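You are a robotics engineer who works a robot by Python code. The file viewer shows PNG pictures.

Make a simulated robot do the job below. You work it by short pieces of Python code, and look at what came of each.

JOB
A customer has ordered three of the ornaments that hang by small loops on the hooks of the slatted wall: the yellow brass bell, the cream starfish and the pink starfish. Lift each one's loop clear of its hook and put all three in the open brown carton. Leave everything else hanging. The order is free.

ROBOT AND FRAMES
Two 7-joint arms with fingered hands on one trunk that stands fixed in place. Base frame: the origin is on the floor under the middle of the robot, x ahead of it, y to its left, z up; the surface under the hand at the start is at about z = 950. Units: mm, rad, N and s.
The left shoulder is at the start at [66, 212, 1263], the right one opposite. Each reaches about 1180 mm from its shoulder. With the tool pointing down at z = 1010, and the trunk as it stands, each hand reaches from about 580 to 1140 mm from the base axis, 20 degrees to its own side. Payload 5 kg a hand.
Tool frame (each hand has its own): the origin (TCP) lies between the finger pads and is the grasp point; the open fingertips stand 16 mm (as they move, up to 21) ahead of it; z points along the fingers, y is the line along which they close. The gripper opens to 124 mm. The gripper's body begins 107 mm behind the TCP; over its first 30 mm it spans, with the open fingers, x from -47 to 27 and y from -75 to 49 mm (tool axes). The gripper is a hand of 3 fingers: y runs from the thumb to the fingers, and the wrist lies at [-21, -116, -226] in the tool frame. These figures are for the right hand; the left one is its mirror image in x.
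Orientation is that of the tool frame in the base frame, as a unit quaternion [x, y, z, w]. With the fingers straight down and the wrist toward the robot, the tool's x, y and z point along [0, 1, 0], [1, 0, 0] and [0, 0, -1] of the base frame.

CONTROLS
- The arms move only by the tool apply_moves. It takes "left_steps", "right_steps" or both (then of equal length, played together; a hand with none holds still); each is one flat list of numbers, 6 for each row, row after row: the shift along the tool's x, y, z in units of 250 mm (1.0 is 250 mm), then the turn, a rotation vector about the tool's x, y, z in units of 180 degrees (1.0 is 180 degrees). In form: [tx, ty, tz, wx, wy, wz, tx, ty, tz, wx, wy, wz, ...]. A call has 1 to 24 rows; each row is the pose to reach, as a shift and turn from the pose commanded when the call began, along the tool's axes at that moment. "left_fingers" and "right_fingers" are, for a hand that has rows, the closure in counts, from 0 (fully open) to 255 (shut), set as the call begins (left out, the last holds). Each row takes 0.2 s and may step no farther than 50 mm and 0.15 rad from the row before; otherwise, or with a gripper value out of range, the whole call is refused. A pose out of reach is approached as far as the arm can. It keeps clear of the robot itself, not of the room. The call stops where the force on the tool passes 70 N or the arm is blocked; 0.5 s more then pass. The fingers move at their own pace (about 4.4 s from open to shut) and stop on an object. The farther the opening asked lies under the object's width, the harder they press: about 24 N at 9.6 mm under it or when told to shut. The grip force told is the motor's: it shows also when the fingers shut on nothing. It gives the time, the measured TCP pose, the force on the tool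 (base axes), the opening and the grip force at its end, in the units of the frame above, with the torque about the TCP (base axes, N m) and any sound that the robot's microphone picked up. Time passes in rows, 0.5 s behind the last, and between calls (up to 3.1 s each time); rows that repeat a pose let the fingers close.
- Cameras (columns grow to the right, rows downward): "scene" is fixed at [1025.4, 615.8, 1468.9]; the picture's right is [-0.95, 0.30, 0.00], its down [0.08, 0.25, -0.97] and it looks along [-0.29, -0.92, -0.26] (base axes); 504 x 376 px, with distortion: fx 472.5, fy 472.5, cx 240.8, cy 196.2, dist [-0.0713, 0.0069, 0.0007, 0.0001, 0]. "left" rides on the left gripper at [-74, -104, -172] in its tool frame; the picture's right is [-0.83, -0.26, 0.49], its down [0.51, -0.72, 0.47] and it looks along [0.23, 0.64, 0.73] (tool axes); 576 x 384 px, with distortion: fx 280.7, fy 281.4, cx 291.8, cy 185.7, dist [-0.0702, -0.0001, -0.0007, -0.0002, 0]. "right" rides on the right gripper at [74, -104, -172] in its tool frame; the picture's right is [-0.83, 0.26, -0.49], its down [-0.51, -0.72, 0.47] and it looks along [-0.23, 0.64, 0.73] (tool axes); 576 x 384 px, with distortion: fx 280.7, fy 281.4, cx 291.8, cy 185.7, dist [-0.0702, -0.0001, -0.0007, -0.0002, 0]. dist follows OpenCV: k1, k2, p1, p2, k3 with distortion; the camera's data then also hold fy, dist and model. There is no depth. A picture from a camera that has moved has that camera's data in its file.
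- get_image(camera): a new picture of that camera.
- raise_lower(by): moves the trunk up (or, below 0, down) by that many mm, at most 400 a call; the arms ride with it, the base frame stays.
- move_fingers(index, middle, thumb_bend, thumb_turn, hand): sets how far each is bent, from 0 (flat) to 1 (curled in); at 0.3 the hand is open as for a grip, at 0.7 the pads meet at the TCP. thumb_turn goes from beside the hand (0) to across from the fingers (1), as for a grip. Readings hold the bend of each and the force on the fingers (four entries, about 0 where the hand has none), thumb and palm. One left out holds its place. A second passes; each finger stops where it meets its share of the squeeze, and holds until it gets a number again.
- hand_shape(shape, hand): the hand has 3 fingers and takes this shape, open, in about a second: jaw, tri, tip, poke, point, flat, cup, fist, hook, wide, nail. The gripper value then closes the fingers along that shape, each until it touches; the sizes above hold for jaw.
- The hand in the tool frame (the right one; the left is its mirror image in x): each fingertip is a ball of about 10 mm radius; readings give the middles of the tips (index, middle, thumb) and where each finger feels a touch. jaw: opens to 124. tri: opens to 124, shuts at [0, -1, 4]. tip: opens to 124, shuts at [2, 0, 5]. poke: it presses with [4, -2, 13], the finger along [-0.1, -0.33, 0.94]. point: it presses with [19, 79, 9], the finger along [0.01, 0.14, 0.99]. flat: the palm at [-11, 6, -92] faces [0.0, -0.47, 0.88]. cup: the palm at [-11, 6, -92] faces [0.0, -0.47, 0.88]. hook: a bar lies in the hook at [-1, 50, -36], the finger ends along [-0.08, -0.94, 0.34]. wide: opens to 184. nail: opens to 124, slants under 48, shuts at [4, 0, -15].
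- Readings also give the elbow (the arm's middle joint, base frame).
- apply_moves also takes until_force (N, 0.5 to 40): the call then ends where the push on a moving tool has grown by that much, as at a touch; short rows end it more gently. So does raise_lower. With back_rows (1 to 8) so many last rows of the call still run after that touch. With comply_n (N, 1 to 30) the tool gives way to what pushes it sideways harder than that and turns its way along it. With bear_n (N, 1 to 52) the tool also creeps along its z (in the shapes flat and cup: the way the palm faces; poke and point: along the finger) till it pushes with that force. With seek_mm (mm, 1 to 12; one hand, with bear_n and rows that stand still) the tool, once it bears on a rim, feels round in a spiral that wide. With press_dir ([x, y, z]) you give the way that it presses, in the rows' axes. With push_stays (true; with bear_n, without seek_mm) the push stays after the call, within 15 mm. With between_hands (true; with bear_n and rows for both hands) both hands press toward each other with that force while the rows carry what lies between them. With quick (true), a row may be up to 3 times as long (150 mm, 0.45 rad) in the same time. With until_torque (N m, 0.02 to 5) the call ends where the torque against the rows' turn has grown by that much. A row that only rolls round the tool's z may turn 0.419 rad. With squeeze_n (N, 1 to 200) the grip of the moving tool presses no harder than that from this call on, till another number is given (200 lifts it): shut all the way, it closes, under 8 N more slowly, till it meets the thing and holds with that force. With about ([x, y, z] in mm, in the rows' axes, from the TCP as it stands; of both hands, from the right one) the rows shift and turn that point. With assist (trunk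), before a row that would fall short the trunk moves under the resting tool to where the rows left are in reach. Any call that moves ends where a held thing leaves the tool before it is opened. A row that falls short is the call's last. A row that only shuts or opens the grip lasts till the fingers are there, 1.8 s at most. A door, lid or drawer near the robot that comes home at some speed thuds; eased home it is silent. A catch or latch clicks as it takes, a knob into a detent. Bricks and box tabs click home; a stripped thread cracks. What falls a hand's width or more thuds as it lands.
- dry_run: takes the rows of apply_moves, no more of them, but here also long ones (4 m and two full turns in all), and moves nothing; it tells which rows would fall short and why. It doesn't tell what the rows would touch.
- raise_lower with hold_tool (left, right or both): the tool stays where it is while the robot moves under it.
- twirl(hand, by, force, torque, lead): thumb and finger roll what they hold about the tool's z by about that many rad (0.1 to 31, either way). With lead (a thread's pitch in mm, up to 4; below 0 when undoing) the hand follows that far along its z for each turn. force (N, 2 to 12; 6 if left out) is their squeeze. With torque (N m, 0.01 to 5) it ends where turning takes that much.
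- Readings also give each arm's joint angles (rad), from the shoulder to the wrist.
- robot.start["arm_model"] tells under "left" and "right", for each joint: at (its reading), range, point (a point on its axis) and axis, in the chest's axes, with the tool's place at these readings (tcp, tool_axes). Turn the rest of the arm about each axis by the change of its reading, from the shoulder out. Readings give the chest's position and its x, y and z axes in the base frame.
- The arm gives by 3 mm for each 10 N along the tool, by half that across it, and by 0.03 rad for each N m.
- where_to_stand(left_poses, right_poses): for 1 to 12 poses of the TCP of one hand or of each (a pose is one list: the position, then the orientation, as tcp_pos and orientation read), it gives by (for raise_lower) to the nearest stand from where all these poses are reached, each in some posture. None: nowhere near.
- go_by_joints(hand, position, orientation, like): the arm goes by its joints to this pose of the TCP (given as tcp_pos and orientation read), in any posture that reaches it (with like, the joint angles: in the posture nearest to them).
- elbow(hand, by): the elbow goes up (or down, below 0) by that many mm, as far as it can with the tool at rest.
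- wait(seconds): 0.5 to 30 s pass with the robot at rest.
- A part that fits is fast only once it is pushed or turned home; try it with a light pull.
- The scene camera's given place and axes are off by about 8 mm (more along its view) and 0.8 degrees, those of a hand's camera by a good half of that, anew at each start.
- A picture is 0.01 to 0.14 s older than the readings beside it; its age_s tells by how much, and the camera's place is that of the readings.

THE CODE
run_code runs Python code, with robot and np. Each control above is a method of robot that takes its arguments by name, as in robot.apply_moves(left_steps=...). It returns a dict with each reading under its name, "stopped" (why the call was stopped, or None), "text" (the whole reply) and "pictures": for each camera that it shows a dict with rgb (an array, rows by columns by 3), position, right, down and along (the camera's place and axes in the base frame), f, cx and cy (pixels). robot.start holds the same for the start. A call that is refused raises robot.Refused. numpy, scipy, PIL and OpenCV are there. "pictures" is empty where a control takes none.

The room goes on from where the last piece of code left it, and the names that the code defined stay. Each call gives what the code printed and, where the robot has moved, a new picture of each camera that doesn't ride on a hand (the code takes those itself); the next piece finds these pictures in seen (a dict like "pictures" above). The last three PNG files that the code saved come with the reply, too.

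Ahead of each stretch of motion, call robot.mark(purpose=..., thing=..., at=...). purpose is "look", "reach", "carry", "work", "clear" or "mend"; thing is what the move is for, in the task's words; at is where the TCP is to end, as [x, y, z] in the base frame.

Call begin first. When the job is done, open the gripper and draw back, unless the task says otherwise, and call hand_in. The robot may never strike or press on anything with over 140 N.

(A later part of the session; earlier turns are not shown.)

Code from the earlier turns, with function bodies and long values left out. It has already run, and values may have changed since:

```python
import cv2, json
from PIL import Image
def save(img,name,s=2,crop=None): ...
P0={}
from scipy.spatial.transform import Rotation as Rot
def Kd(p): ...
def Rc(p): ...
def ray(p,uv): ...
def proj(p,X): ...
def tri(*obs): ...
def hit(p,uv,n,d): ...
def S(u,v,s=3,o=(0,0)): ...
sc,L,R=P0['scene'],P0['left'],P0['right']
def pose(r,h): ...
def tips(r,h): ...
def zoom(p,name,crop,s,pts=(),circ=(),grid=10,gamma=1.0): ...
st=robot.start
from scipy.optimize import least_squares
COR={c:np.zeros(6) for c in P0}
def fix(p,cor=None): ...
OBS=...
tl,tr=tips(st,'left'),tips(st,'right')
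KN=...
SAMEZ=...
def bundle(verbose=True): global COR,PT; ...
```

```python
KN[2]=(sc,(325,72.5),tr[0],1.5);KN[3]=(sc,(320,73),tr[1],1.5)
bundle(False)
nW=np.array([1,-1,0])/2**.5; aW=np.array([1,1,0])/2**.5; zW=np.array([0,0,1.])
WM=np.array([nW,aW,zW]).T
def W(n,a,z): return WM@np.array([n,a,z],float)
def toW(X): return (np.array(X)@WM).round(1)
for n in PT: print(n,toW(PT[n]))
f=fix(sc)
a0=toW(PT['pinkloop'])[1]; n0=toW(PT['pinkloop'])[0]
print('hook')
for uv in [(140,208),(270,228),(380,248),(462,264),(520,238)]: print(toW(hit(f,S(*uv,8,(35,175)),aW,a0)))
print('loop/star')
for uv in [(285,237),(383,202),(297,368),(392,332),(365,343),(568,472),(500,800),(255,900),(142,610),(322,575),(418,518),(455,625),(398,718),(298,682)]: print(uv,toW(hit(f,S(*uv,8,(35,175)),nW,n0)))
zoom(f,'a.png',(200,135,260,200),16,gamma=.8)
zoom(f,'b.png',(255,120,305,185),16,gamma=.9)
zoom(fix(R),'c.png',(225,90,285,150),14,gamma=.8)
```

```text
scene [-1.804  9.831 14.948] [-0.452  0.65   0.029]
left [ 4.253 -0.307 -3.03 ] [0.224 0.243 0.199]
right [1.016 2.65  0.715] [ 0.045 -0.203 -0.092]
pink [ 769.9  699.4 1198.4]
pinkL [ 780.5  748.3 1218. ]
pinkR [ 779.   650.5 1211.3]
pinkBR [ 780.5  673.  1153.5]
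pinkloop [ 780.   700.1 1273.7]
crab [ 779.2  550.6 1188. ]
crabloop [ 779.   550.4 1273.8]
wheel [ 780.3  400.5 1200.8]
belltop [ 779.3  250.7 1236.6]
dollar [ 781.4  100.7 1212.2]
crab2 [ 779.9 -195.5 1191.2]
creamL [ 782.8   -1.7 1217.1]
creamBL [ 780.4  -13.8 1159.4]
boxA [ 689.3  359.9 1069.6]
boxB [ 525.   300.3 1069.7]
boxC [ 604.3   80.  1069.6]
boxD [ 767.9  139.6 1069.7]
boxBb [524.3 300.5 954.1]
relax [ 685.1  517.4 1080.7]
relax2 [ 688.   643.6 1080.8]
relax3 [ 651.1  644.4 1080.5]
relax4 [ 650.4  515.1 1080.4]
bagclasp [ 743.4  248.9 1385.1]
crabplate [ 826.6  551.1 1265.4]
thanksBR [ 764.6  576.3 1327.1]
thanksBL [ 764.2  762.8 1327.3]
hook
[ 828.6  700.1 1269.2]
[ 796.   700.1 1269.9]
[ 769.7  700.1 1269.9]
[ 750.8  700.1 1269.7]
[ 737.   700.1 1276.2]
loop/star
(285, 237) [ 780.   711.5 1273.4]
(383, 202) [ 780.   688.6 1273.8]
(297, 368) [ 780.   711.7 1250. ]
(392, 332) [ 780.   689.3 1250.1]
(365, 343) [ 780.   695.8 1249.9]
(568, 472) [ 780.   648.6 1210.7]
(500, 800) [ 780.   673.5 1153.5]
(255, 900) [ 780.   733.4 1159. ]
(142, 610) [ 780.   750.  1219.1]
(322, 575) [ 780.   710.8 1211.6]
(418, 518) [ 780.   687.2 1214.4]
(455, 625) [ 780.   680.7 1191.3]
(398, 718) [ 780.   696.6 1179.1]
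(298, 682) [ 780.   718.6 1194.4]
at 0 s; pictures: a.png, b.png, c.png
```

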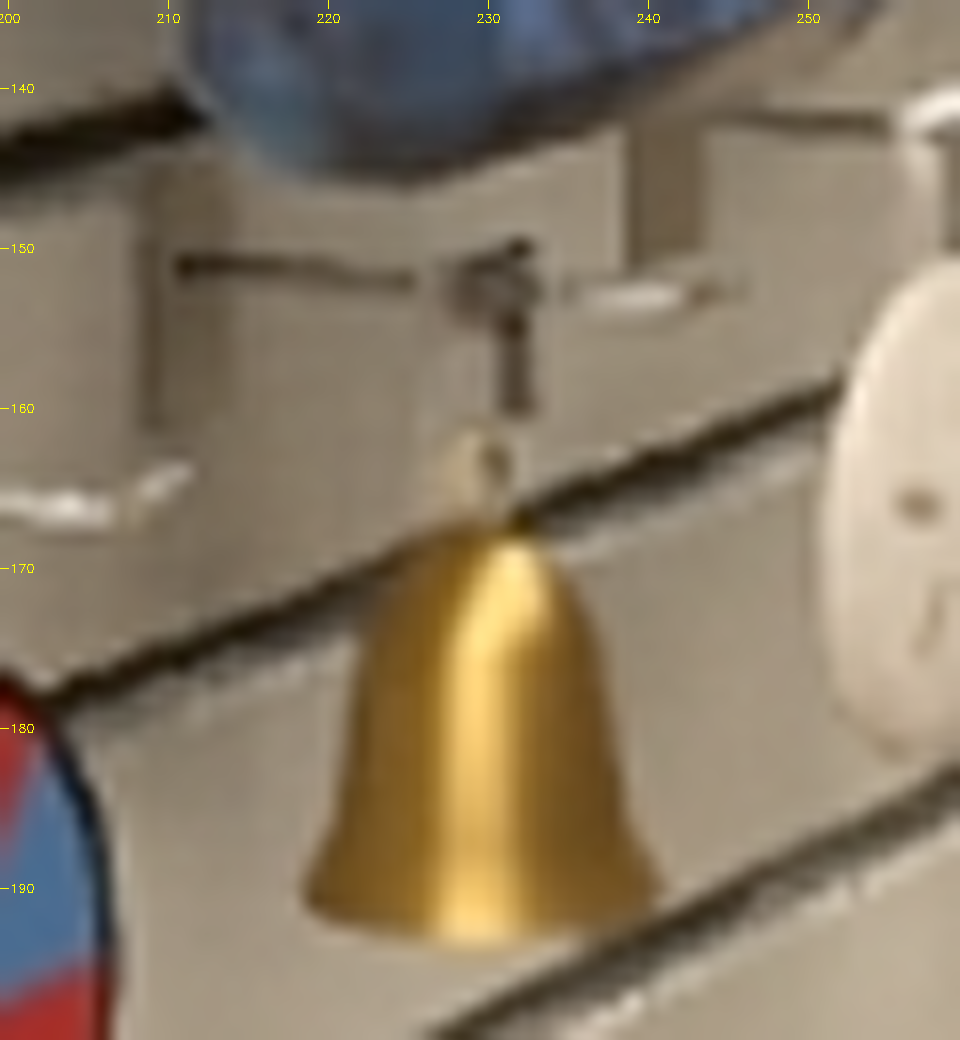

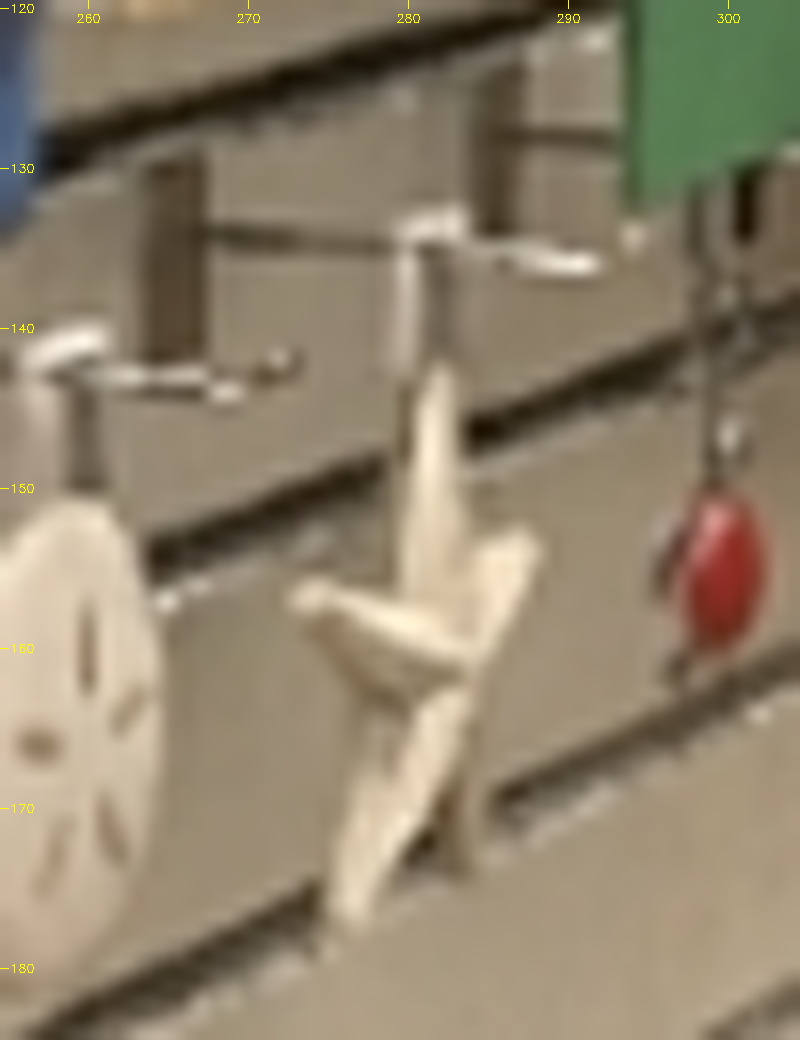

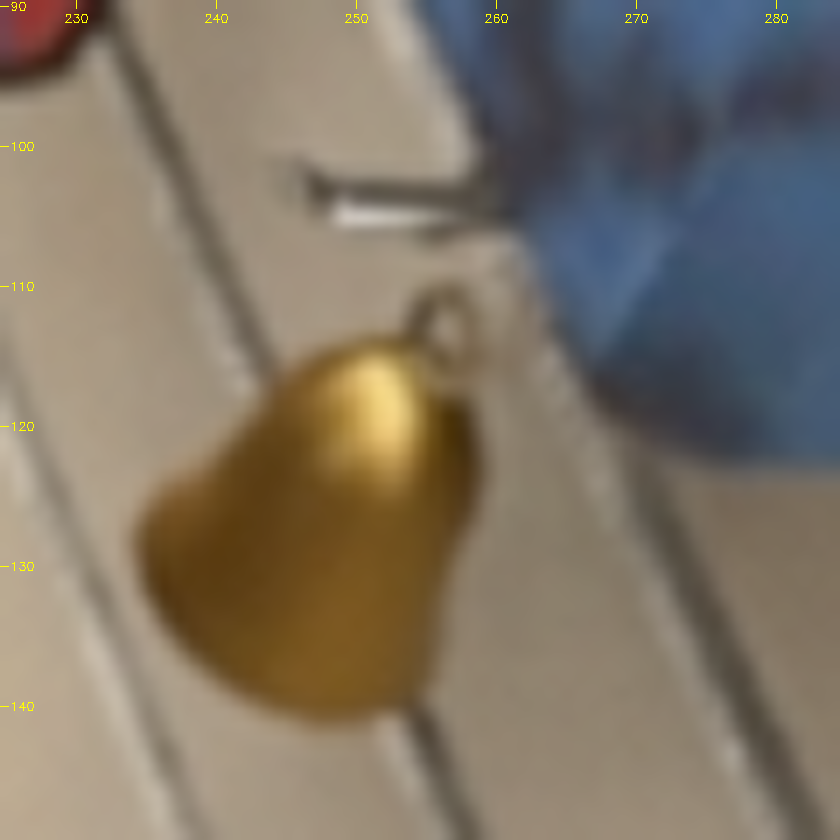

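```python
print('bell')
for uv in [(229.6,167),(222.5,173),(236.5,173),(221.3,180),(238,180),(220.3,186),(239,186),(218.4,190.3),(241,190.3),(229.6,161.3),(211,151),(238,153),(246,151.5)]: print(uv,toW(hit(f,uv,aW,250.7)))
print('cream'); 
for uv in [(268,134),(281.5,133.7),(291,136),(294.3,134.2),(284,161.3),(281.8,142.5)]: print(uv,toW(hit(f,uv,aW,-49)))
print('shelf edge',[toW(hit(f,S(*uv),zW,953)) for uv in [(872,1125),(975,965),(1296,455)]], [toW(hit(fix(R),S(*uv,2.5),zW,953)) for uv in [(183,20),(320,690),(395,950)]])
print('gnome top',toW(tri((f,S(990,572)),(fix(R),S(612,905,2.5)))[0]),'teal box',toW(tri((f,S(906,645)),(fix(R),S(573,675,2.5)))[0]))
def frame(z,y):
    z=np.array(z,float);z/=np.linalg.norm(z);y=np.array(y,float);y-=z*(y@z);y/=np.linalg.norm(y);return np.array([np.cross(y,z),y,z]).T
def rows_from(p0,M0,poses):
    out=[]
    for p,M in poses: out+=list(M0.T@(p-p0)/250)+list(Rot.from_matrix(M0.T@M).as_rotvec()/np.pi)
    return [float(x) for x in out]
CMD={h:pose(st,h) for h in('left','right')}
HL=frame(nW,aW); HR=frame(nW,-aW); DN=frame([0,0,-1],[1,0,0])
def dry(h,poses):
    r=robot.dry_run(**{h+'_steps':rows_from(*CMD[h],poses)}); print(r['text']); return r
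r=dry('left',[(W(640,705,1215),HL),(W(772,705,1189),HL),(W(690,705,1203),HL),(W(630,270,1150),DN),(W(630,270,980),DN),(W(630,270,1150),DN),(W(680,251,1208),HL),(W(772,251,1208),HL),(W(680,251,1220),HL),(W(640,220,1150),DN),(W(640,220,990),DN),(W(640,220,1150),DN),(W(680,-44,1189),HL),(W(772,-44,1189),HL),(W(690,-44,1203),HL)])
print({k:v for k,v in r.items() if k!='text'})
r=dry('right',[(W(640,-54,1215),HR),(W(772,-54,1189),HR),(W(690,-54,1203),HR),(W(660,170,1150),DN),(W(660,170,980),DN)])
```

```text
bell
(229.6, 167) [ 781.4  250.7 1237.4]
(222.5, 173) [ 799.5  250.7 1221.9]
(236.5, 173) [ 764.2  250.7 1225.6]
(221.3, 180) [ 802.7  250.7 1205.5]
(238, 180) [ 760.5  250.7 1210.2]
(220.3, 186) [ 805.4  250.7 1191.3]
(239, 186) [ 758.   250.7 1196.9]
(218.4, 190.3) [ 810.4  250.7 1180.6]
(241, 190.3) [ 753.   250.7 1187.6]
(229.6, 161.3) [ 781.3  250.7 1250.2]
(211, 151) [ 828.4  250.7 1269.3]
(238, 153) [ 760.6  250.7 1270.5]
(246, 151.5) [ 741.2  250.7 1275.4]
cream
(268, 134) [ 821.4  -49.  1270.4]
(281.5, 133.7) [ 781.1  -49.  1273.9]
(291, 136) [ 753.2  -49.  1269.5]
(294.3, 134.2) [ 743.9  -49.  1275.1]
(284, 161.3) [ 771.7  -49.  1197.9]
(281.8, 142.5) [ 779.6  -49.  1249.7]
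shelf edge [array([529.2, 506. , 953. ]), array([529.9, 311.9, 953. ]), array([  535.8, -1916.4,   953. ])] [array([523.7, 922.3, 953. ]), array([529.6,  74.9, 953. ]), array([ 532.1, -132.2,  953. ])]
gnome top [ 658.9 -152.1 1101.3] teal box [ 694.5    4.7 1069. ]
left hand would fall short: row 1, 2, 3, 4, 13, 14, 15 (row 1: joint 5 at its end (1 is at the shoulder); short by 42.0 mm and 0.297 rad; no clear posture reaches the last pose from here; it does with the tool turned by [0.0, 0.0, -0.262] rad about the base axes; with assist the robot looks for a place from which the rows are in reach)
left fingertips at the last pose, as now bent (base frame): [[510.0, -472.0, 1212.0], [511.0, -472.0, 1187.0], [407.0, -571.0, 1203.0]]
{'stopped': None, 'left hand would fall short': 'row 1, 2, 3, 4, 13, 14, 15 (row 1: joint 5 at its end (1 is at the shoulder); short by 42.0 mm and 0.297 rad; no clear posture reaches the last pose from here; it does with the tool turned by [0.0, 0.0, -0.262] rad about the base axes; with assist the robot looks for a place from which the rows are in reach)', 'left fingertips at the last pose, as now bent (base frame)': [[510.0, -472.0, 1212.0], [511.0, -472.0, 1187.0], [407.0, -571.0, 1203.0]], 'pictures': {}}
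right hand would fall short: row 1, 2, 3, 4 (row 1: joint 4, 6 at its end (1 is at the shoulder); short by 164.0 mm and 1.815 rad; another posture of the arm reaches the last pose; with assist the robot looks for a place from which the rows are in reach)
right fingertips at the last pose, as now bent (base frame): [[659.0, -337.0, 976.0], [660.0, -362.0, 975.0], [516.0, -346.0, 978.0]]
at 0 s; pictures: scene
```

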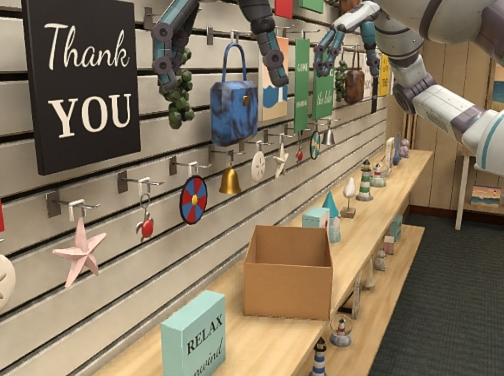

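```python
AM=st['arm_model']
CH=(np.array(st['chest position']),np.array(st['chest axes']).T)
def rodr(a,t):
    K=np.array([[0,-a[2],a[1]],[a[2],0,-a[0]],[-a[1],a[0],0]]);return np.eye(3)+np.sin(t)*K+(1-np.cos(t))*K@K
AMn={h:{k:np.array(v,float) for k,v in AM[h].items()} for h in AM}
def fk(h,q,ch=None):
    m=AMn[h]; cp,cR=ch or CH
    Rr=cR.copy();t=cp.copy();P=[];A=[]
    for i in range(7):
        a=m['axis'][i]/np.linalg.norm(m['axis'][i]);p=m['point'][i]
        P.append(Rr@p+t);A.append(Rr@a)
        Q=rodr(a,q[i]-m['at'][i]); t=t+Rr@(p-Q@p); Rr=Rr@Q
    return Rr@m['tcp']+t, Rr@m['tool_axes'].T, np.array(P), np.array(A)
def jac(p,P,A): return np.vstack([np.cross(A,p-P).T/300,A.T])
def ik(h,pt,Mt,q0,ch=None,it=60,lim=True):
    q=np.array(q0,float);rg=AMn[h]['range']
    for _ in range(it):
        p,M,P,A=fk(h,q,ch)
        e=np.r_[(pt-p)/300,Rot.from_matrix(Mt@M.T).as_rotvec()]
        if np.linalg.norm(e)<2e-4: break
        J=jac(p,P,A); dq=J.T@np.linalg.solve(J@J.T+1e-3*np.eye(6),e)
        q+=dq*min(1,.4/np.abs(dq).max())
        if lim: q=np.clip(q,rg[:,0],rg[:,1])
    return q,np.linalg.norm(e)
def swivel(P):
    s,e,w=P[1],P[3],P[5];u=(w-s)/np.linalg.norm(w-s);d=-zW+u*u[2];d/=np.linalg.norm(d);l=np.cross(u,d)
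    return np.degrees(np.arctan2((e-s)@l,(e-s)@d))   # 0 = elbow down, + = to the left
rng=np.random.default_rng(0)
def postures(h,pt,Mt,ch=None,N=120):
    rg=AMn[h]['range'];out={}
    for _ in range(N):
        q,e=ik(h,pt,Mt,rng.uniform(rg[:,0],rg[:,1]),ch)
        if e<1e-3:
            P=fk(h,q,ch)[2];sw=swivel(P);out[(q[5]>0,round(sw/20))]=(sw,q,P)
    for k in sorted(out):
        sw,q,P=out[k];print('  sw %4.0f'%sw,q.round(2),'elbow',P[3].round(),toW(P[3]).round(),'wrist',toW(P[5]).round())
for h in AM: 
    p,M,P,A=fk(h,AM[h]['at']);print(h,p,swivel(P),P.round())
for nm,h,pt,Mt in [('pink','left',W(772,705,1189),HL),('bell','left',W(772,251,1208),HL),('box','left',W(640,250,980),DN),('creamL','left',W(772,-44,1189),HL),('creamR','right',W(772,-54,1189),HR),('creamR flipped','right',W(772,-44,1182),HL),('boxR','right',W(660,170,980),DN)]:
    print(nm);postures(h,pt,Mt)
```

```text
1.6   0.49] elbow [ 517.  102. 1388.] [ 293.  438. 1388.] wrist [ 547.  135. 1186.]
  sw  133 [ 2.44 -0.23 -2.11  1.71 -2.74  1.55  0.64] elbow [ 490.   72. 1440.] [ 295.  398. 1440.] wrist [ 547.  135. 1186.]
  sw  155 [ 2.68 -0.4  -2.3   1.71 -2.52  1.4   0.91] elbow [ 418.    2. 1513.] [ 294.  296. 1513.] wrist [ 547.  135. 1186.]
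box
  sw    6 [ 0.98 -0.4  -0.74  1.74 -0.39 -1.91  0.61] elbow [311.   3. 907.] [218. 222. 907.] wrist [ 543.  183. 1205.]
  sw   12 [ 1.04 -0.34 -0.79  1.74 -0.29 -1.94  0.7 ] elbow [337.  28. 913.] [219. 258. 913.] wrist [ 543.  183. 1205.]
  sw   48 [ 1.42 -0.08 -1.14  1.74  0.29 -1.94  1.23] elbow [ 470.  142. 1013.] [ 231.  433. 1012.] wrist [ 543.  183. 1205.]
  sw   62 [ 1.59 -0.02 -1.3   1.74  0.5  -1.87  1.42] elbow [ 507.  170. 1077.] [ 238.  478. 1077.] wrist [ 543.  183. 1206.]
  sw   87 [ 1.91  0.02 -1.6   1.74  0.83 -1.65  1.7 ] elbow [ 543.  188. 1217.] [ 252.  517. 1217.] wrist [ 543.  183. 1206.]
  sw  114 [ 2.25 -0.04 -1.92  1.74  1.1  -1.34  1.91] elbow [ 532.  159. 1366.] [ 264.  488. 1366.] wrist [ 543.  183. 1206.]
  sw  157 [ 2.72 -0.34 -2.35  1.74  1.48 -0.77  2.09] elbow [ 418.   29. 1533.] [ 276.  316. 1533.] wrist [ 543.  183. 1206.]
  sw    6 [ 0.98 -0.4  -0.74  1.74  2.75  1.91 -2.53] elbow [311.   3. 907.] [218. 222. 907.] wrist [ 543.  183. 1206.]
  sw   12 [ 1.04 -0.34 -0.79  1.74  2.85  1.94 -2.43] elbow [339.  29. 913.] [219. 260. 913.] wrist [ 543.  183. 1206.]
  sw   47 [ 1.41 -0.08 -1.13  1.74 -2.86  1.94 -1.92] elbow [ 467.  140. 1009.] [ 231.  429. 1009.] wrist [ 543.  183. 1206.]
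  sw   86 [ 1.89  0.02 -1.58  1.74 -2.33  1.66 -1.46] elbow [ 542.  188. 1207.] [ 251.  516. 1207.] wrist [ 543.  183. 1205.]
  sw  106 [ 2.15 -0.01 -1.82  1.74 -2.12  1.44 -1.29] elbow [ 541.  173. 1320.] [ 261.  505. 1320.] wrist [ 543.  183. 1205.]
  sw  117 [ 2.28 -0.05 -1.95  1.74 -2.01  1.31 -1.22] elbow [ 528.  153. 1380.] [ 265.  481. 1380.] wrist [ 543.  183. 1205.]
  sw  164 [ 2.78 -0.4  -2.41  1.74 -1.59  0.68 -1.04] elbow [ 393.    3. 1545.] [ 276.  280. 1545.] wrist [ 543.  183. 1205.]
creamL
creamR
  sw -157 [-0.15  2.57 -0.12  2.41  0.94 -1.88 -1.81] elbow [ 318. -475. 1575.] [ 561. -112. 1575.] wrist [ 546.   62. 1168.]
  sw -147 [-0.13  2.42 -0.06  2.41  0.86 -2.01 -1.92] elbow [ 290. -529. 1544.] [ 580. -169. 1544.] wrist [ 546.   62. 1168.]
  sw  -47 [ 0.49  0.79  0.03  2.41 -0.86 -2.01  2.46] elbow [ 120. -553.  931.] [ 476. -306.  931.] wrist [ 546.   62. 1168.]
  sw   -6 [ 0.61  0.16  0.3   2.41 -1.12 -1.43  2.09] elbow [ 180. -298.  805.] [338. -84. 805.] wrist [ 546.   62. 1168.]
  sw   25 [ 0.8  -0.28  0.55  2.41 -1.19 -0.96  1.86] elbow [261. -98. 839.] [254. 115. 839.] wrist [ 546.   62. 1168.]
  sw   34 [ 0.89 -0.4   0.65  2.41 -1.18 -0.81  1.79] elbow [289. -44. 872.] [236. 173. 872.] wrist [ 546.   62. 1168.]
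  sw  143 [ 2.68 -0.31  2.57  2.41  1.19 -0.98 -1.33] elbow [ 447.  -82. 1525.] [ 374.  258. 1525.] wrist [ 546.   62. 1168.]
  sw -155 [-0.15  2.53 -0.11  2.41 -2.22  1.91  1.31] elbow [ 312. -487. 1569.] [ 565. -124. 1569.] wrist [ 546.   62. 1168.]
  sw  -47 [ 0.49  0.79  0.03  2.41  2.29  2.01 -0.68] elbow [ 120. -553.  931.] [ 476. -306.  931.] wrist [ 546.   62. 1168.]
  sw   -4 [ 0.62  0.13  0.31  2.41  2.01  1.4  -1.07] elbow [ 184. -285.  804.] [332. -72. 804.] wrist [ 546.   62. 1168.]
  sw  136 [ 2.61 -0.4   2.49  2.41 -1.95  0.88  1.86] elbow [ 452.  -44. 1495.] [ 351.  288. 1495.] wrist [ 546.   62. 1168.]
creamR flipped
  sw -169 [ 0.22  2.57 -0.86  2.5  -0.84 -1.4   1.49] elbow [ 174. -495. 1635.] [ 473. -226. 1635.] wrist [ 546. -160. 1203.]
  sw -140 [ 0.71  2.28 -0.98  2.5  -0.83 -1.03  1.13] elbow [   9. -595. 1545.] [ 427. -415. 1545.] wrist [ 546. -160. 1203.]
  sw -130 [ 0.94  2.19 -1.09  2.5  -0.78 -0.9   0.98] elbow [ -41. -619. 1492.] [ 409. -466. 1492.] wrist [ 546. -160. 1203.]
  sw -109 [ 1.52  2.09 -1.44  2.5  -0.59 -0.68  0.61] elbow [-113. -644. 1364.] [ 376. -536. 1364.] wrist [ 546. -160. 1203.]
  sw  -71 [ 2.63  2.23 -2.11  2.5   0.24 -0.55 -0.55] elbow [-141. -608. 1091.] [ 330. -530. 1091.] wrist [ 546. -160. 1203.]
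  sw  -67 [-0.42  0.87  0.99  2.5   0.34 -0.57 -0.69] elbow [-135. -597. 1062.] [ 327. -518. 1062.] wrist [ 546. -160. 1203.]
  sw  -32 [ 0.17  0.52  0.86  2.5   0.78 -0.91 -1.45] elbow [ -18. -474.  871.] [ 322. -348.  871.] wrist [ 546. -160. 1203.]
  sw  -20 [ 0.33  0.4   0.87  2.5   0.83 -1.06 -1.62] elbow [  43. -422.  833.] [ 329. -268.  833.] wrist [ 546. -160. 1203.]
  sw    3 [ 0.62  0.18  0.94  2.5   0.85 -1.34 -1.89] elbow [ 171. -325.  809.] [ 351. -109.  809.] wrist [ 546. -160. 1203.]
  sw   24 [ 0.91 -0.    1.07  2.5   0.79 -1.6  -2.14] elbow [ 300. -241.  845.] [382.  42. 845.] wrist [ 546. -160. 1203.]
  sw   35 [ 1.06 -0.08  1.16  2.5   0.73 -1.73 -2.27] elbow [ 359. -206.  883.] [400. 109. 883.] wrist [ 546. -160. 1203.]
  sw   52 [ 1.32 -0.17  1.31  2.5   0.61 -1.91 -2.51] elbow [ 442. -164.  969.] [429. 197. 969.] wrist [ 546. -160. 1203.]
  sw  161 [ 2.97  0.28  2.24  2.5  -0.72 -1.75  1.84] elbow [ 345. -369. 1621.] [ 505.  -17. 1621.] wrist [ 546. -160. 1203.]
  sw -169 [ 0.22  2.57 -0.86  2.5   2.3   1.4  -1.65] elbow [ 174. -495. 1635.] [ 473. -226. 1635.] wrist [ 546. -160. 1203.]
  sw -111 [ 1.46  2.09 -1.4   2.5   2.53  0.7  -2.5 ] elbow [-108. -643. 1376.] [ 378. -532. 1376.] wrist [ 546. -160. 1203.]
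  sw  -95 [-1.15  1.05  1.4   2.5   2.81  0.57 -2.92] elbow [-142. -643. 1261.] [ 355. -555. 1261.] wrist [ 546. -160. 1203.]
  sw  -66 [-0.39  0.86  0.98  2.5  -2.78  0.57  2.42] elbow [-133. -594. 1053.] [ 326. -514. 1053.] wrist [ 546. -160. 1203.]
  sw  -47 [-0.06  0.68  0.88  2.5  -2.48  0.73  1.96] elbow [ -82. -534.  941.] [ 320. -436.  941.] wrist [ 546. -160. 1203.]
  sw  -26 [ 0.25  0.46  0.86  2.5  -2.33  0.98  1.6 ] elbow [  12. -448.  849.] [ 325. -308.  849.] wrist [ 546. -160. 1203.]
  sw   33 [ 1.04 -0.07  1.14  2.5  -2.4   1.71  0.89] elbow [ 350. -210.  876.] [396.  99. 876.] wrist [ 546. -160. 1203.]
  sw   53 [ 1.35 -0.18  1.32  2.5  -2.55  1.93  0.61] elbow [ 448. -161.  976.] [431. 203. 976.] wrist [ 546. -160. 1203.]
  sw  161 [ 2.97  0.28  2.24  2.5   2.42  1.75 -1.3 ] elbow [ 345. -369. 1621.] [ 505.  -17. 1621.] wrist [ 546. -160. 1203.]
boxR
  sw -117 [-0.1   1.98  0.22  2.31  0.87 -0.78  1.34] elbow [ 197. -648. 1413.] [ 598. -319. 1413.] wrist [ 593.   73. 1206.]
  sw -106 [-0.31  1.81  0.51  2.31  0.91 -0.93  1.18] elbow [ 177. -672. 1337.] [ 601. -350. 1337.] wrist [ 593.   73. 1206.]
  sw  -90 [ 1.48  1.43 -1.15  2.31  0.91 -1.14  0.99] elbow [ 158. -681. 1226.] [ 593. -370. 1226.] wrist [ 593.   73. 1206.]
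  sw  -69 [ 0.7   1.16 -0.22  2.31  0.86 -1.41  0.77] elbow [ 150. -648. 1082.] [ 564. -352. 1082.] wrist [ 593.   73. 1206.]
  sw  -49 [ 0.63  0.87 -0.    2.31  0.76 -1.64  0.54] elbow [ 162. -576.  966.] [ 522. -293.  966.] wrist [ 593.   73. 1206.]
  sw  -19 [ 0.69  0.41  0.21  2.31  0.49 -1.93  0.14] elbow [ 210. -409.  850.] [ 438. -141.  850.] wrist [ 593.   73. 1206.]
  sw   -9 [ 0.73  0.26  0.28  2.31  0.37 -2.   -0.03] elbow [ 233. -343.  833.] [407. -78. 833.] wrist [ 593.   73. 1206.]
  sw  138 [ 2.69 -0.35  2.46  2.31 -0.91 -0.94 -2.17] elbow [ 439.  -67. 1529.] [ 358.  263. 1529.] wrist [ 593.   73. 1206.]
  sw -153 [-0.06  2.52 -0.12  2.31 -2.8   0.42 -0.93] elbow [ 282. -493. 1586.] [ 548. -149. 1586.] wrist [ 593.   73. 1206.]
  sw -137 [-0.04  2.28  0.    2.31 -2.45  0.55 -1.43] elbow [ 241. -575. 1523.] [ 577. -236. 1523.] wrist [ 593.   73. 1206.]
  sw -114 [-0.13  1.93  0.28  2.31 -2.25  0.82 -1.85] elbow [ 191. -656. 1393.] [ 599. -329. 1393.] wrist [ 593.   73. 1206.]
  sw  -94 [-1.15  1.7   1.44  2.31 -2.22  1.08 -2.1 ] elbow [ 162. -681. 1257.] [ 596. -367. 1257.] wrist [ 593.   73. 1206.]
  sw  -68 [ 0.69  1.16 -0.21  2.31 -2.28  1.41 -2.38] elbow [ 150. -647. 1081.] [ 564. -351. 1080.] wrist [ 593.   73. 1206.]
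  sw  141 [ 2.71 -0.33  2.49  2.31  2.23  0.91  0.95] elbow [ 436.  -78. 1539.] [ 364.  253. 1539.] wrist [ 593.   73. 1206.]
at 0 s; pictures: none, as the robot has not moved
```

```python
for h in AM: 
    p,M,P,A=fk(h,AM[h]['at']);print(h,p,swivel(P),toW(P[[1,3,5]]).round().tolist())
for nm,h,pt,Mt in [('pink','left',W(772,705,1189),HL),('bell','left',W(772,251,1208),HL)]:
    print(nm);postures(h,pt,Mt,N=200)
```

```text
left [ 859.246   33.482 1441.239] 68.62369819245374 [[-103.0, 197.0, 1263.0], [131.0, 591.0, 1404.0], [487.0, 564.0, 1667.0]]
right [ 398.435 -450.221 1443.824] -62.121457647963 [[196.0, -102.0, 1263.0], [489.0, -464.0, 1378.0], [533.0, -134.0, 1669.0]]
pink
  sw  -21 [ 1.22 -0.4   0.13  1.35 -0.1  -0.55  1.28] elbow [404.  31. 974.] [264. 308. 974.] wrist [ 546.  589. 1168.]
  sw    6 [ 1.24 -0.12 -0.25  1.35 -0.2  -0.6   1.84] elbow [431. 148. 958.] [200. 410. 958.] wrist [ 546.  589. 1168.]
  sw   25 [ 1.31  0.07 -0.51  1.35 -0.24 -0.65  2.2 ] elbow [454. 228. 980.] [160. 482. 980.] wrist [ 546.  589. 1168.]
  sw   48 [ 1.47  0.26 -0.87  1.35 -0.25 -0.71  2.61] elbow [ 481.  308. 1042.] [ 123.  558. 1042.] wrist [ 546.  589. 1168.]
  sw   70 [ 1.68  0.37 -1.24  1.35 -0.22 -0.77  2.96] elbow [ 503.  354. 1125.] [ 106.  606. 1125.] wrist [ 546.  589. 1168.]
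  sw   72 [ 1.7   0.38 -1.28  1.35 -0.22 -0.78  3.  ] elbow [ 506.  357. 1136.] [ 105.  610. 1136.] wrist [ 546.  589. 1168.]
  sw   90 [ 1.91  0.4  -1.61  1.35 -0.17 -0.81 -3.  ] elbow [ 518.  366. 1215.] [ 107.  625. 1215.] wrist [ 546.  589. 1168.]
  sw  115 [ 2.17  0.34 -2.05  1.35 -0.09 -0.85 -2.63] elbow [ 525.  340. 1321.] [ 131.  612. 1321.] wrist [ 546.  589. 1168.]
  sw  147 [ 2.42  0.11 -2.57  1.35  0.03 -0.86 -2.15] elbow [ 516.  244. 1428.] [ 192.  538. 1428.] wrist [ 547.  589. 1168.]
bell
  sw    9 [ 0.97 -0.4  -0.84  1.72 -0.86 -1.11  2.25] elbow [304.   1. 904.] [215. 216. 904.] wrist [ 546.  135. 1186.]
  sw   19 [ 1.08 -0.32 -0.92  1.72 -0.79 -1.22  2.36] elbow [349.  36. 918.] [222. 272. 918.] wrist [ 546.  135. 1187.]
  sw   43 [ 1.35 -0.16 -1.15  1.72 -0.59 -1.43  2.62] elbow [443. 103. 987.] [241. 386. 987.] wrist [ 546.  135. 1187.]
  sw   58 [ 1.53 -0.1  -1.31  1.72 -0.44 -1.53  2.8 ] elbow [ 490.  131. 1052.] [ 253.  439. 1052.] wrist [ 546.  135. 1187.]
  sw   74 [ 1.73 -0.06 -1.48  1.72 -0.27 -1.61  3.  ] elbow [ 524.  147. 1135.] [ 266.  475. 1134.] wrist [ 546.  135. 1187.]
  sw  106 [ 2.13 -0.1  -1.84  1.72  0.1  -1.64 -2.85] elbow [ 537.  131. 1311.] [ 287.  472. 1311.] wrist [ 546.  135. 1187.]
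  sw  111 [ 2.19 -0.12 -1.89  1.72  0.16 -1.63 -2.78] elbow [ 532.  123. 1337.] [ 289.  463. 1337.] wrist [ 546.  135. 1187.]
  sw  140 [ 2.53 -0.28 -2.18  1.72  0.48 -1.51 -2.41] elbow [ 469.   51. 1469.] [ 296.  367. 1469.] wrist [ 546.  135. 1187.]
  sw  155 [ 2.69 -0.4  -2.3   1.72  0.63 -1.4  -2.23] elbow [ 417.    1. 1514.] [ 294.  295. 1514.] wrist [ 546.  135. 1187.]
  sw    9 [ 0.97 -0.4  -0.84  1.72  2.28  1.11 -0.89] elbow [304.   1. 904.] [215. 216. 904.] wrist [ 547.  135. 1187.]
  sw   10 [ 0.98 -0.39 -0.85  1.72  2.29  1.13 -0.88] elbow [310.   5. 906.] [216. 223. 906.] wrist [ 547.  135. 1187.]
  sw   34 [ 1.24 -0.21 -1.06  1.71  2.47  1.36 -0.62] elbow [411.  81. 957.] [234. 348. 957.] wrist [ 547.  135. 1187.]
  sw   60 [ 1.55 -0.09 -1.33  1.71  2.72  1.54 -0.32] elbow [ 495.  134. 1063.] [ 255.  445. 1063.] wrist [ 547.  135. 1187.]
  sw   73 [ 1.72 -0.06 -1.47  1.71  2.86  1.6  -0.15] elbow [ 523.  147. 1130.] [ 266.  473. 1130.] wrist [ 547.  135. 1187.]
  sw  121 [ 2.31 -0.16 -1.99  1.71 -2.86  1.6   0.49] elbow [ 517.  102. 1388.] [ 293.  438. 1388.] wrist [ 547.  135. 1186.]
  sw  132 [ 2.44 -0.23 -2.1   1.71 -2.74  1.55  0.64] elbow [ 491.   74. 1438.] [ 295.  399. 1438.] wrist [ 547.  135. 1186.]
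  sw  155 [ 2.69 -0.4  -2.3   1.71 -2.52  1.4   0.91] elbow [ 417.    1. 1514.] [ 294.  295. 1514.] wrist [ 547.  135. 1186.]
at 0 s; pictures: none, as the robot has not moved
```

```python
def G(phi,pitch=0,yaw=0):
    ph=np.radians(phi);M=frame(nW,np.cos(ph)*aW+np.sin(ph)*zW)
    return rodr(zW,np.radians(yaw))@rodr(aW,np.radians(pitch))@M
def D(az): return frame([0,0,-1],[np.cos(np.radians(az)),np.sin(np.radians(az)),0])
print(G(0,30)[:,2])
def dry(h,poses,tag=''):
    r=robot.dry_run(**{h+'_steps':rows_from(*CMD[h],poses)}); print(tag,r['text'].split('\n')[0]); return r
for phi in (-23,-70):
  for az in (0,30,65):
    g=G(phi)
    dry('left',[(W(690,705,1200),g),(W(772,705,1200),g),(W(690,705,1213),g),(W(630,270,1150),D(az)),(W(630,270,980),D(az)),(W(630,270,1150),D(az)),(W(680,251,1230),G(0,25)),(W(772,251,1208),G(0,25)),(W(680,251,1220),G(0,25)),(W(640,220,1150),D(az)),(W(640,220,990),D(az)),(W(640,220,1150),D(az))],f'{phi} {az}')
for phi in (-23,-70,-95,-142):
    g=G(phi)
    dry('left',[(W(630,270,1150),D(0)),(W(690,-55,1190),g),(W(772,-55,1190),g),(W(690,-55,1203),g),(W(660,170,1150),D(0)),(W(660,170,980),D(0))],f'cream {phi}')
for nm,h,pt,Mt in [('pink','left',W(772,705,1200),G(-23)),('cream-70','left',W(690,-55,1190),G(-70)),('cream-70','left',W(772,-55,1190),G(-70)),('cream-95','left',W(772,-38,1195),G(-95))]:
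    print(nm);postures(h,pt,Mt,N=100)
```

```text
[ 0.612 -0.612 -0.5  ]
-23 0 left hand would fall short: row 2 (row 2: joint 5 at its end (1 is at the shoulder); short by 71.0 mm and 0.017 rad; another posture of the arm reaches the last pose; with assist the robot looks for a place from which the rows are in reach)
-23 30 left hand would fall short: row 2 (row 2: joint 5 at its end (1 is at the shoulder); short by 71.0 mm and 0.017 rad; another posture of the arm reaches the last pose; with assist the robot looks for a place from which the rows are in reach)
-23 65 left hand would fall short: row 2 (row 2: joint 5 at its end (1 is at the shoulder); short by 71.0 mm and 0.017 rad; another posture of the arm reaches the last pose; with assist the robot looks for a place from which the rows are in reach)
-70 0 every row is in reach
-70 30 every row is in reach
-70 65 every row is in reach
cream -23 left hand would fall short: row 2, 3, 4, 5 (row 2: joint 2 at its end (1 is at the shoulder); short by 50.0 mm and 0.279 rad; another posture of the arm reaches the last pose; with assist the robot looks for a place from which the rows are in reach)
cream -70 left hand would fall short: row 2, 3, 4 (row 2: joint 2 at its end (1 is at the shoulder); short by 13.0 mm and 0.105 rad; another posture of the arm reaches the last pose; with assist the robot looks for a place from which the rows are in reach)
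cream -95 left hand would fall short: row 3 (row 3: joint 2 at its end (1 is at the shoulder); short by 5.0 mm and 0.0 rad; another posture of the arm reaches the last pose; with assist the robot looks for a place from which the rows are in reach)
cream -142 left hand would fall short: row 2, 3, 4 (row 2: joint 5, 7 at its end (1 is at the shoulder); short by 17.0 mm and 0.157 rad; another posture of the arm reaches the last pose; with assist the robot looks for a place from which the rows are in reach)
pink
  sw  -21 [ 1.29 -0.4   0.13  1.36 -0.16 -0.87  1.66] elbow [423.  30. 999.] [278. 320. 999.] wrist [ 546.  590. 1225.]
  sw   -7 [ 1.29 -0.26 -0.06  1.36 -0.11 -0.89  1.86] elbow [437.  89. 984.] [246. 371. 984.] wrist [ 546.  590. 1226.]
  sw   16 [ 1.34 -0.02 -0.38  1.36 -0.01 -0.91  2.2 ] elbow [462. 190. 993.] [192. 461. 993.] wrist [ 546.  590. 1226.]
  sw   55 [ 1.6   0.3  -0.97  1.36  0.16 -0.88  2.76] elbow [ 501.  327. 1095.] [ 123.  585. 1095.] wrist [ 546.  590. 1226.]
  sw   90 [ 1.96  0.41 -1.58  1.36  0.27 -0.79 -3.  ] elbow [ 519.  370. 1243.] [ 105.  629. 1243.] wrist [ 546.  590. 1226.]
  sw   91 [ 1.98  0.41 -1.61  1.36  0.27 -0.79 -2.98] elbow [ 519.  370. 1250.] [ 106.  629. 1250.] wrist [ 546.  590. 1226.]
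  sw  124 [ 2.33  0.3  -2.19  1.36  0.31 -0.68 -2.45] elbow [ 515.  325. 1389.] [ 135.  594. 1389.] wrist [ 546.  590. 1226.]
  sw  148 [ 2.51  0.11 -2.57  1.36  0.27 -0.6  -2.  ] elbow [ 500.  246. 1466.] [ 179.  528. 1466.] wrist [ 547.  590. 1226.]
  sw  105 [ 2.14  0.39 -1.86  1.36 -2.85  0.74  0.38] elbow [ 520.  360. 1312.] [ 113.  622. 1312.] wrist [ 547.  590. 1226.]
cream-70
cream-70
cream-95
  sw   88 [ 2.03 -0.39 -1.48  1.59  0.74 -1.27 -1.8 ] elbow [ 495.   -3. 1277.] [ 352.  348. 1277.] wrist [ 547.  -49. 1312.]
  sw   93 [ 2.11 -0.39 -1.53  1.59  0.79 -1.22 -1.74] elbow [ 494.   -1. 1307.] [ 350.  348. 1308.] wrist [ 546.  -49. 1312.]
  sw  116 [ 2.4  -0.4  -1.7   1.59  0.96 -1.   -1.54] elbow [ 464.   -6. 1420.] [ 332.  324. 1420.] wrist [ 547.  -49. 1312.]
  sw  104 [ 2.25 -0.39 -1.61  1.59 -2.27  1.12  1.5 ] elbow [ 484.   -2. 1364.] [ 343.  341. 1364.] wrist [ 546.  -49. 1312.]
  sw  115 [ 2.39 -0.4  -1.7   1.59 -2.19  1.01  1.6 ] elbow [ 465.   -6. 1417.] [ 333.  324. 1417.] wrist [ 546.  -49. 1312.]
at 0 s; pictures: scene
```

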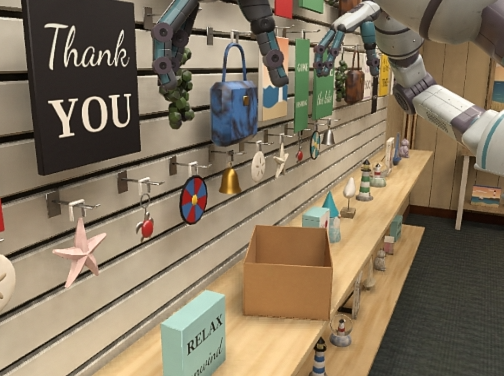

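```python
from scipy.spatial.transform import Slerp
from math import comb
def bez(P,t):
    n=len(P)-1; return sum(comb(n,i)*t**i*(1-t)**(n-i)*np.array(P[i],float) for i in range(n+1))
def slerp(M0,M1,t): return M0@Rot.from_rotvec(Rot.from_matrix(M0.T@M1).as_rotvec()*np.clip(t,0,1)).as_matrix()
def ang(M0,M1): return np.linalg.norm(Rot.from_matrix(M0.T@M1).as_rotvec())
def ss(t,a=0,b=1): t=np.clip((t-a)/(b-a),0,1); return t*t*(3-2*t)
def sample(fn,vmax=42,wmax=.14,up=(.35,.7),down=(.7,.4,.18)):
    T=np.linspace(0,1,401);Ps=[fn(t) for t in T]
    d=[0]+[max(np.linalg.norm(Ps[i+1][0]-Ps[i][0])/vmax,ang(Ps[i][1],Ps[i+1][1])/wmax,1e-9) for i in range(400)]
    c=np.cumsum(d);n=max(0,int(np.ceil(c[-1]-sum(up)-sum(down))))
    w=np.cumsum(list(up)+[1]*n+list(down));w=w/w[-1]*c[-1]
    return [fn(float(np.interp(x,c,T))) for x in w]
def spheres(w):
    s=[(0,-w/2-10,8,10),(0,-w/2-8,-22,14),(0,-42,-65,18),(10,-13,-125,50),(15,-70,-170,50),(21,-116,-226,65),(-74,-104,-172,40)]
    for x in(-8,16): s+=[(x,w/2+10,8,10),(x,w/2+20,-18,13),(x,62+(w-55)*.2,-58,14)]
    return np.array(s,float)
def check(poses,w):
    sp=spheres(w)
    for i,(p,M) in enumerate(poses):
        X=(p+sp[:,:3]@M.T)@WM
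        print(i+1,toW(p),'max n %.0f min z %.0f'%((X[:,0]+sp[:,3]).max(),(X[:,2]-sp[:,3]).min()),'wrist',X[5].round(),'cam',X[6].round())
LAST=st
def move(poses,fingers=None,h='left',**kw):
    global LAST
    a={h+'_steps':rows_from(*CMD[h],poses)}
    if fingers is not None: a[h+'_fingers']=fingers
    r=robot.apply_moves(**a,**kw); LAST=r
    CMD[h]=poses[-1] if not r['stopped'] else pose(r,h)
    p,M=pose(r,h)
    print('stopped:',r['stopped'],'| tcp W',toW(p),'err',toW(p-poses[-1][0]),'rot err %.3f'%ang(M,poses[-1][1]))
    print('\n'.join(l for l in r['text'].split('\n') if not l.startswith('right')))
    return r
def shot(c):
    p=robot.get_image(camera=c)['pictures'][c];p['cam']=c;return p
gP=G(-68)
p0,M0=CMD['left']
path1=sample(lambda t:(bez([p0,W(590,660,1330),W(600,689,1192),W(700,689,1190)],t),slerp(M0,gP,np.sin(min(t/.9,1)*np.pi/2))))
check(path1,100); dry('left',path1)
for yaw in(-6,-10):
  g=G(-97,0,yaw)
  dry('left',[(W(690,705,1200),gP),(W(772,690,1190),gP),(W(690,705,1213),gP),(W(630,250,1130),D(60)),(W(630,250,980),D(60)),(W(630,250,1130),D(60)),(W(650,100,1170),G(-80,20,yaw)),(W(700,-40,1190),g),(W(772,-40,1190),g),(W(700,-40,1203),g),(W(650,100,1170),G(-80,20,yaw)),(W(675,205,1120),D(60)),(W(675,205,980),D(60)),(W(675,205,1120),D(60)),(W(690,251,1215),G(0,25)),(W(772,251,1208),G(0,25))],f'yaw {yaw}')
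```

```text
1 [ 584.4  631.5 1436.9] max n 652 min z 1418 wrist [ 485.  568. 1663.] cam [ 563.  510. 1612.]
2 [ 584.8  633.5 1429.1] max n 648 min z 1408 wrist [ 480.  578. 1655.] cam [ 564.  522. 1611.]
3 [ 585.5  636.5 1417.8] max n 643 min z 1393 wrist [ 472.  591. 1641.] cam [ 563.  539. 1607.]
4 [ 586.2  639.4 1406.3] max n 638 min z 1378 wrist [ 464.  603. 1627.] cam [ 560.  557. 1602.]
5 [ 587.   642.4 1394.6] max n 632 min z 1362 wrist [ 455.  614. 1611.] cam [ 556.  574. 1595.]
6 [ 588.   645.3 1382.7] max n 630 min z 1346 wrist [ 446.  623. 1593.] cam [ 551.  592. 1587.]
7 [ 589.   648.3 1370.6] max n 628 min z 1330 wrist [ 437.  631. 1574.] cam [ 544.  609. 1576.]
8 [ 590.3  651.3 1358.2] max n 626 min z 1313 wrist [ 428.  638. 1554.] cam [ 536.  626. 1564.]
9 [ 591.9  654.3 1345.6] max n 624 min z 1297 wrist [ 419.  643. 1533.] cam [ 528.  641. 1550.]
10 [ 593.7  657.4 1332.7] max n 623 min z 1280 wrist [ 411.  647. 1511.] cam [ 519.  656. 1533.]
11 [ 595.9  660.5 1319.5] max n 622 min z 1263 wrist [ 405.  648. 1488.] cam [ 509.  669. 1515.]
12 [ 598.5  663.7 1305.9] max n 623 min z 1246 wrist [ 399.  649. 1464.] cam [ 500.  681. 1495.]
13 [ 601.8  666.9 1291.9] max n 624 min z 1229 wrist [ 395.  648. 1440.] cam [ 490.  691. 1473.]
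14 [ 605.9  670.2 1277.3] max n 626 min z 1209 wrist [ 393.  645. 1415.] cam [ 482.  700. 1449.]
15 [ 611.3  673.6 1261.9] max n 630 min z 1189 wrist [ 393.  641. 1390.] cam [ 475.  706. 1424.]
16 [ 618.5  677.3 1245.6] max n 638 min z 1168 wrist [ 396.  637. 1364.] cam [ 470.  711. 1396.]
17 [ 629.4  681.2 1227.6] max n 648 min z 1147 wrist [ 405.  631. 1337.] cam [ 470.  714. 1367.]
18 [ 651.3  685.9 1205.4] max n 670 min z 1121 wrist [ 425.  626. 1307.] cam [ 482.  716. 1332.]
19 [ 676.7  688.4 1193.3] max n 695 min z 1107 wrist [ 451.  625. 1293.] cam [ 505.  718. 1317.]
20 [ 692.7  688.9 1190.4] max n 711 min z 1105 wrist [ 467.  626. 1290.] cam [ 521.  719. 1315.]
21 [ 700.  689. 1190.] max n 718 min z 1104 wrist [ 474.  626. 1290.] cam [ 528.  719. 1314.]
 every row is in reach
yaw -6 every row is in reach
yaw -10 every row is in reach
at 0 s; pictures: scene
```

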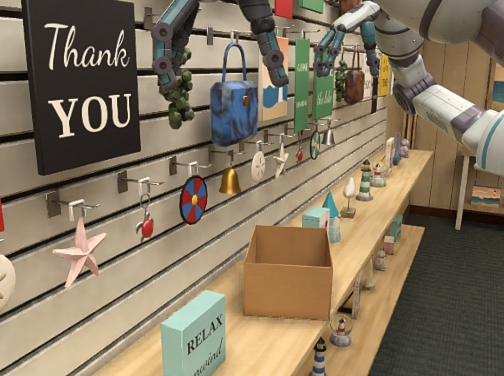

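```python
house=toW(tri((fix(L),S(822,610,2.5)),(fix(R),S(327,38,2.5)))[0]);print('house',house)
assert house[2]<1085
robot.mark(purpose='reach',thing='pink starfish',at=W(772,691,1190).round().tolist())
r=move(path1,fingers=70)
L1,S1=shot('left'),shot('scene');r1=r
zoom(fix(L1),'a.png',(0,0,576,384),2.5,grid=50,circ=[(t,10) for t in tips(r,'left')],pts=[PT[k] for k in PT if k.startswith('pink')])
zoom(fix(S1),'b.png',(30,160,230,340),6,circ=[(t,10) for t in tips(r,'left')])
```

```text
house [ 671.8  816.9 1026.5]
stopped: None | tcp W [ 700.   690.1 1191.1] err [-0.   1.1  1.1] rot err 0.004
time_s: 4.7
left_tcp_pos: [982.9, -7.0, 1191.1]
left_orientation: [-0.14, 0.692, -0.591, 0.39]
left_ft_force: [-0.1, -0.7, 0.5]
left_wrist_torque: [0.01, -0.03, -0.02]
left_gripper_width: 88.4
left_grasp_force: 0.1
left_shape: jaw
left_bend: [0.41, 0.41, 0.42, 0.99]
left_finger forces: [0.0, 0.0, 0.0, 0.0, 0.1, 0.0]
left_fingertips: [[-7.9, 53.5, 4.8], [15.2, 54.7, 5.0], [0.2, -55.7, 3.3]]
left_joint angles: [1.487, 0.321, -0.654, 1.51, -2.433, 1.206, -0.267]
left_elbow: [479.7, 340.9, 1061.7]
left joints allow a turn about the tool's z of: [0.524, -4.189]
trunk travel left (down, up): [-456.0, 108.0]
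chest position: [47.0, 0.4, 1271.5]
chest axes: [[0.9062, -0.0001, -0.4228], [0.0, 1.0, -0.0001], [0.4228, 0.0, 0.9062]]
at 5 s; pictures: scene, a.png, b.png
```

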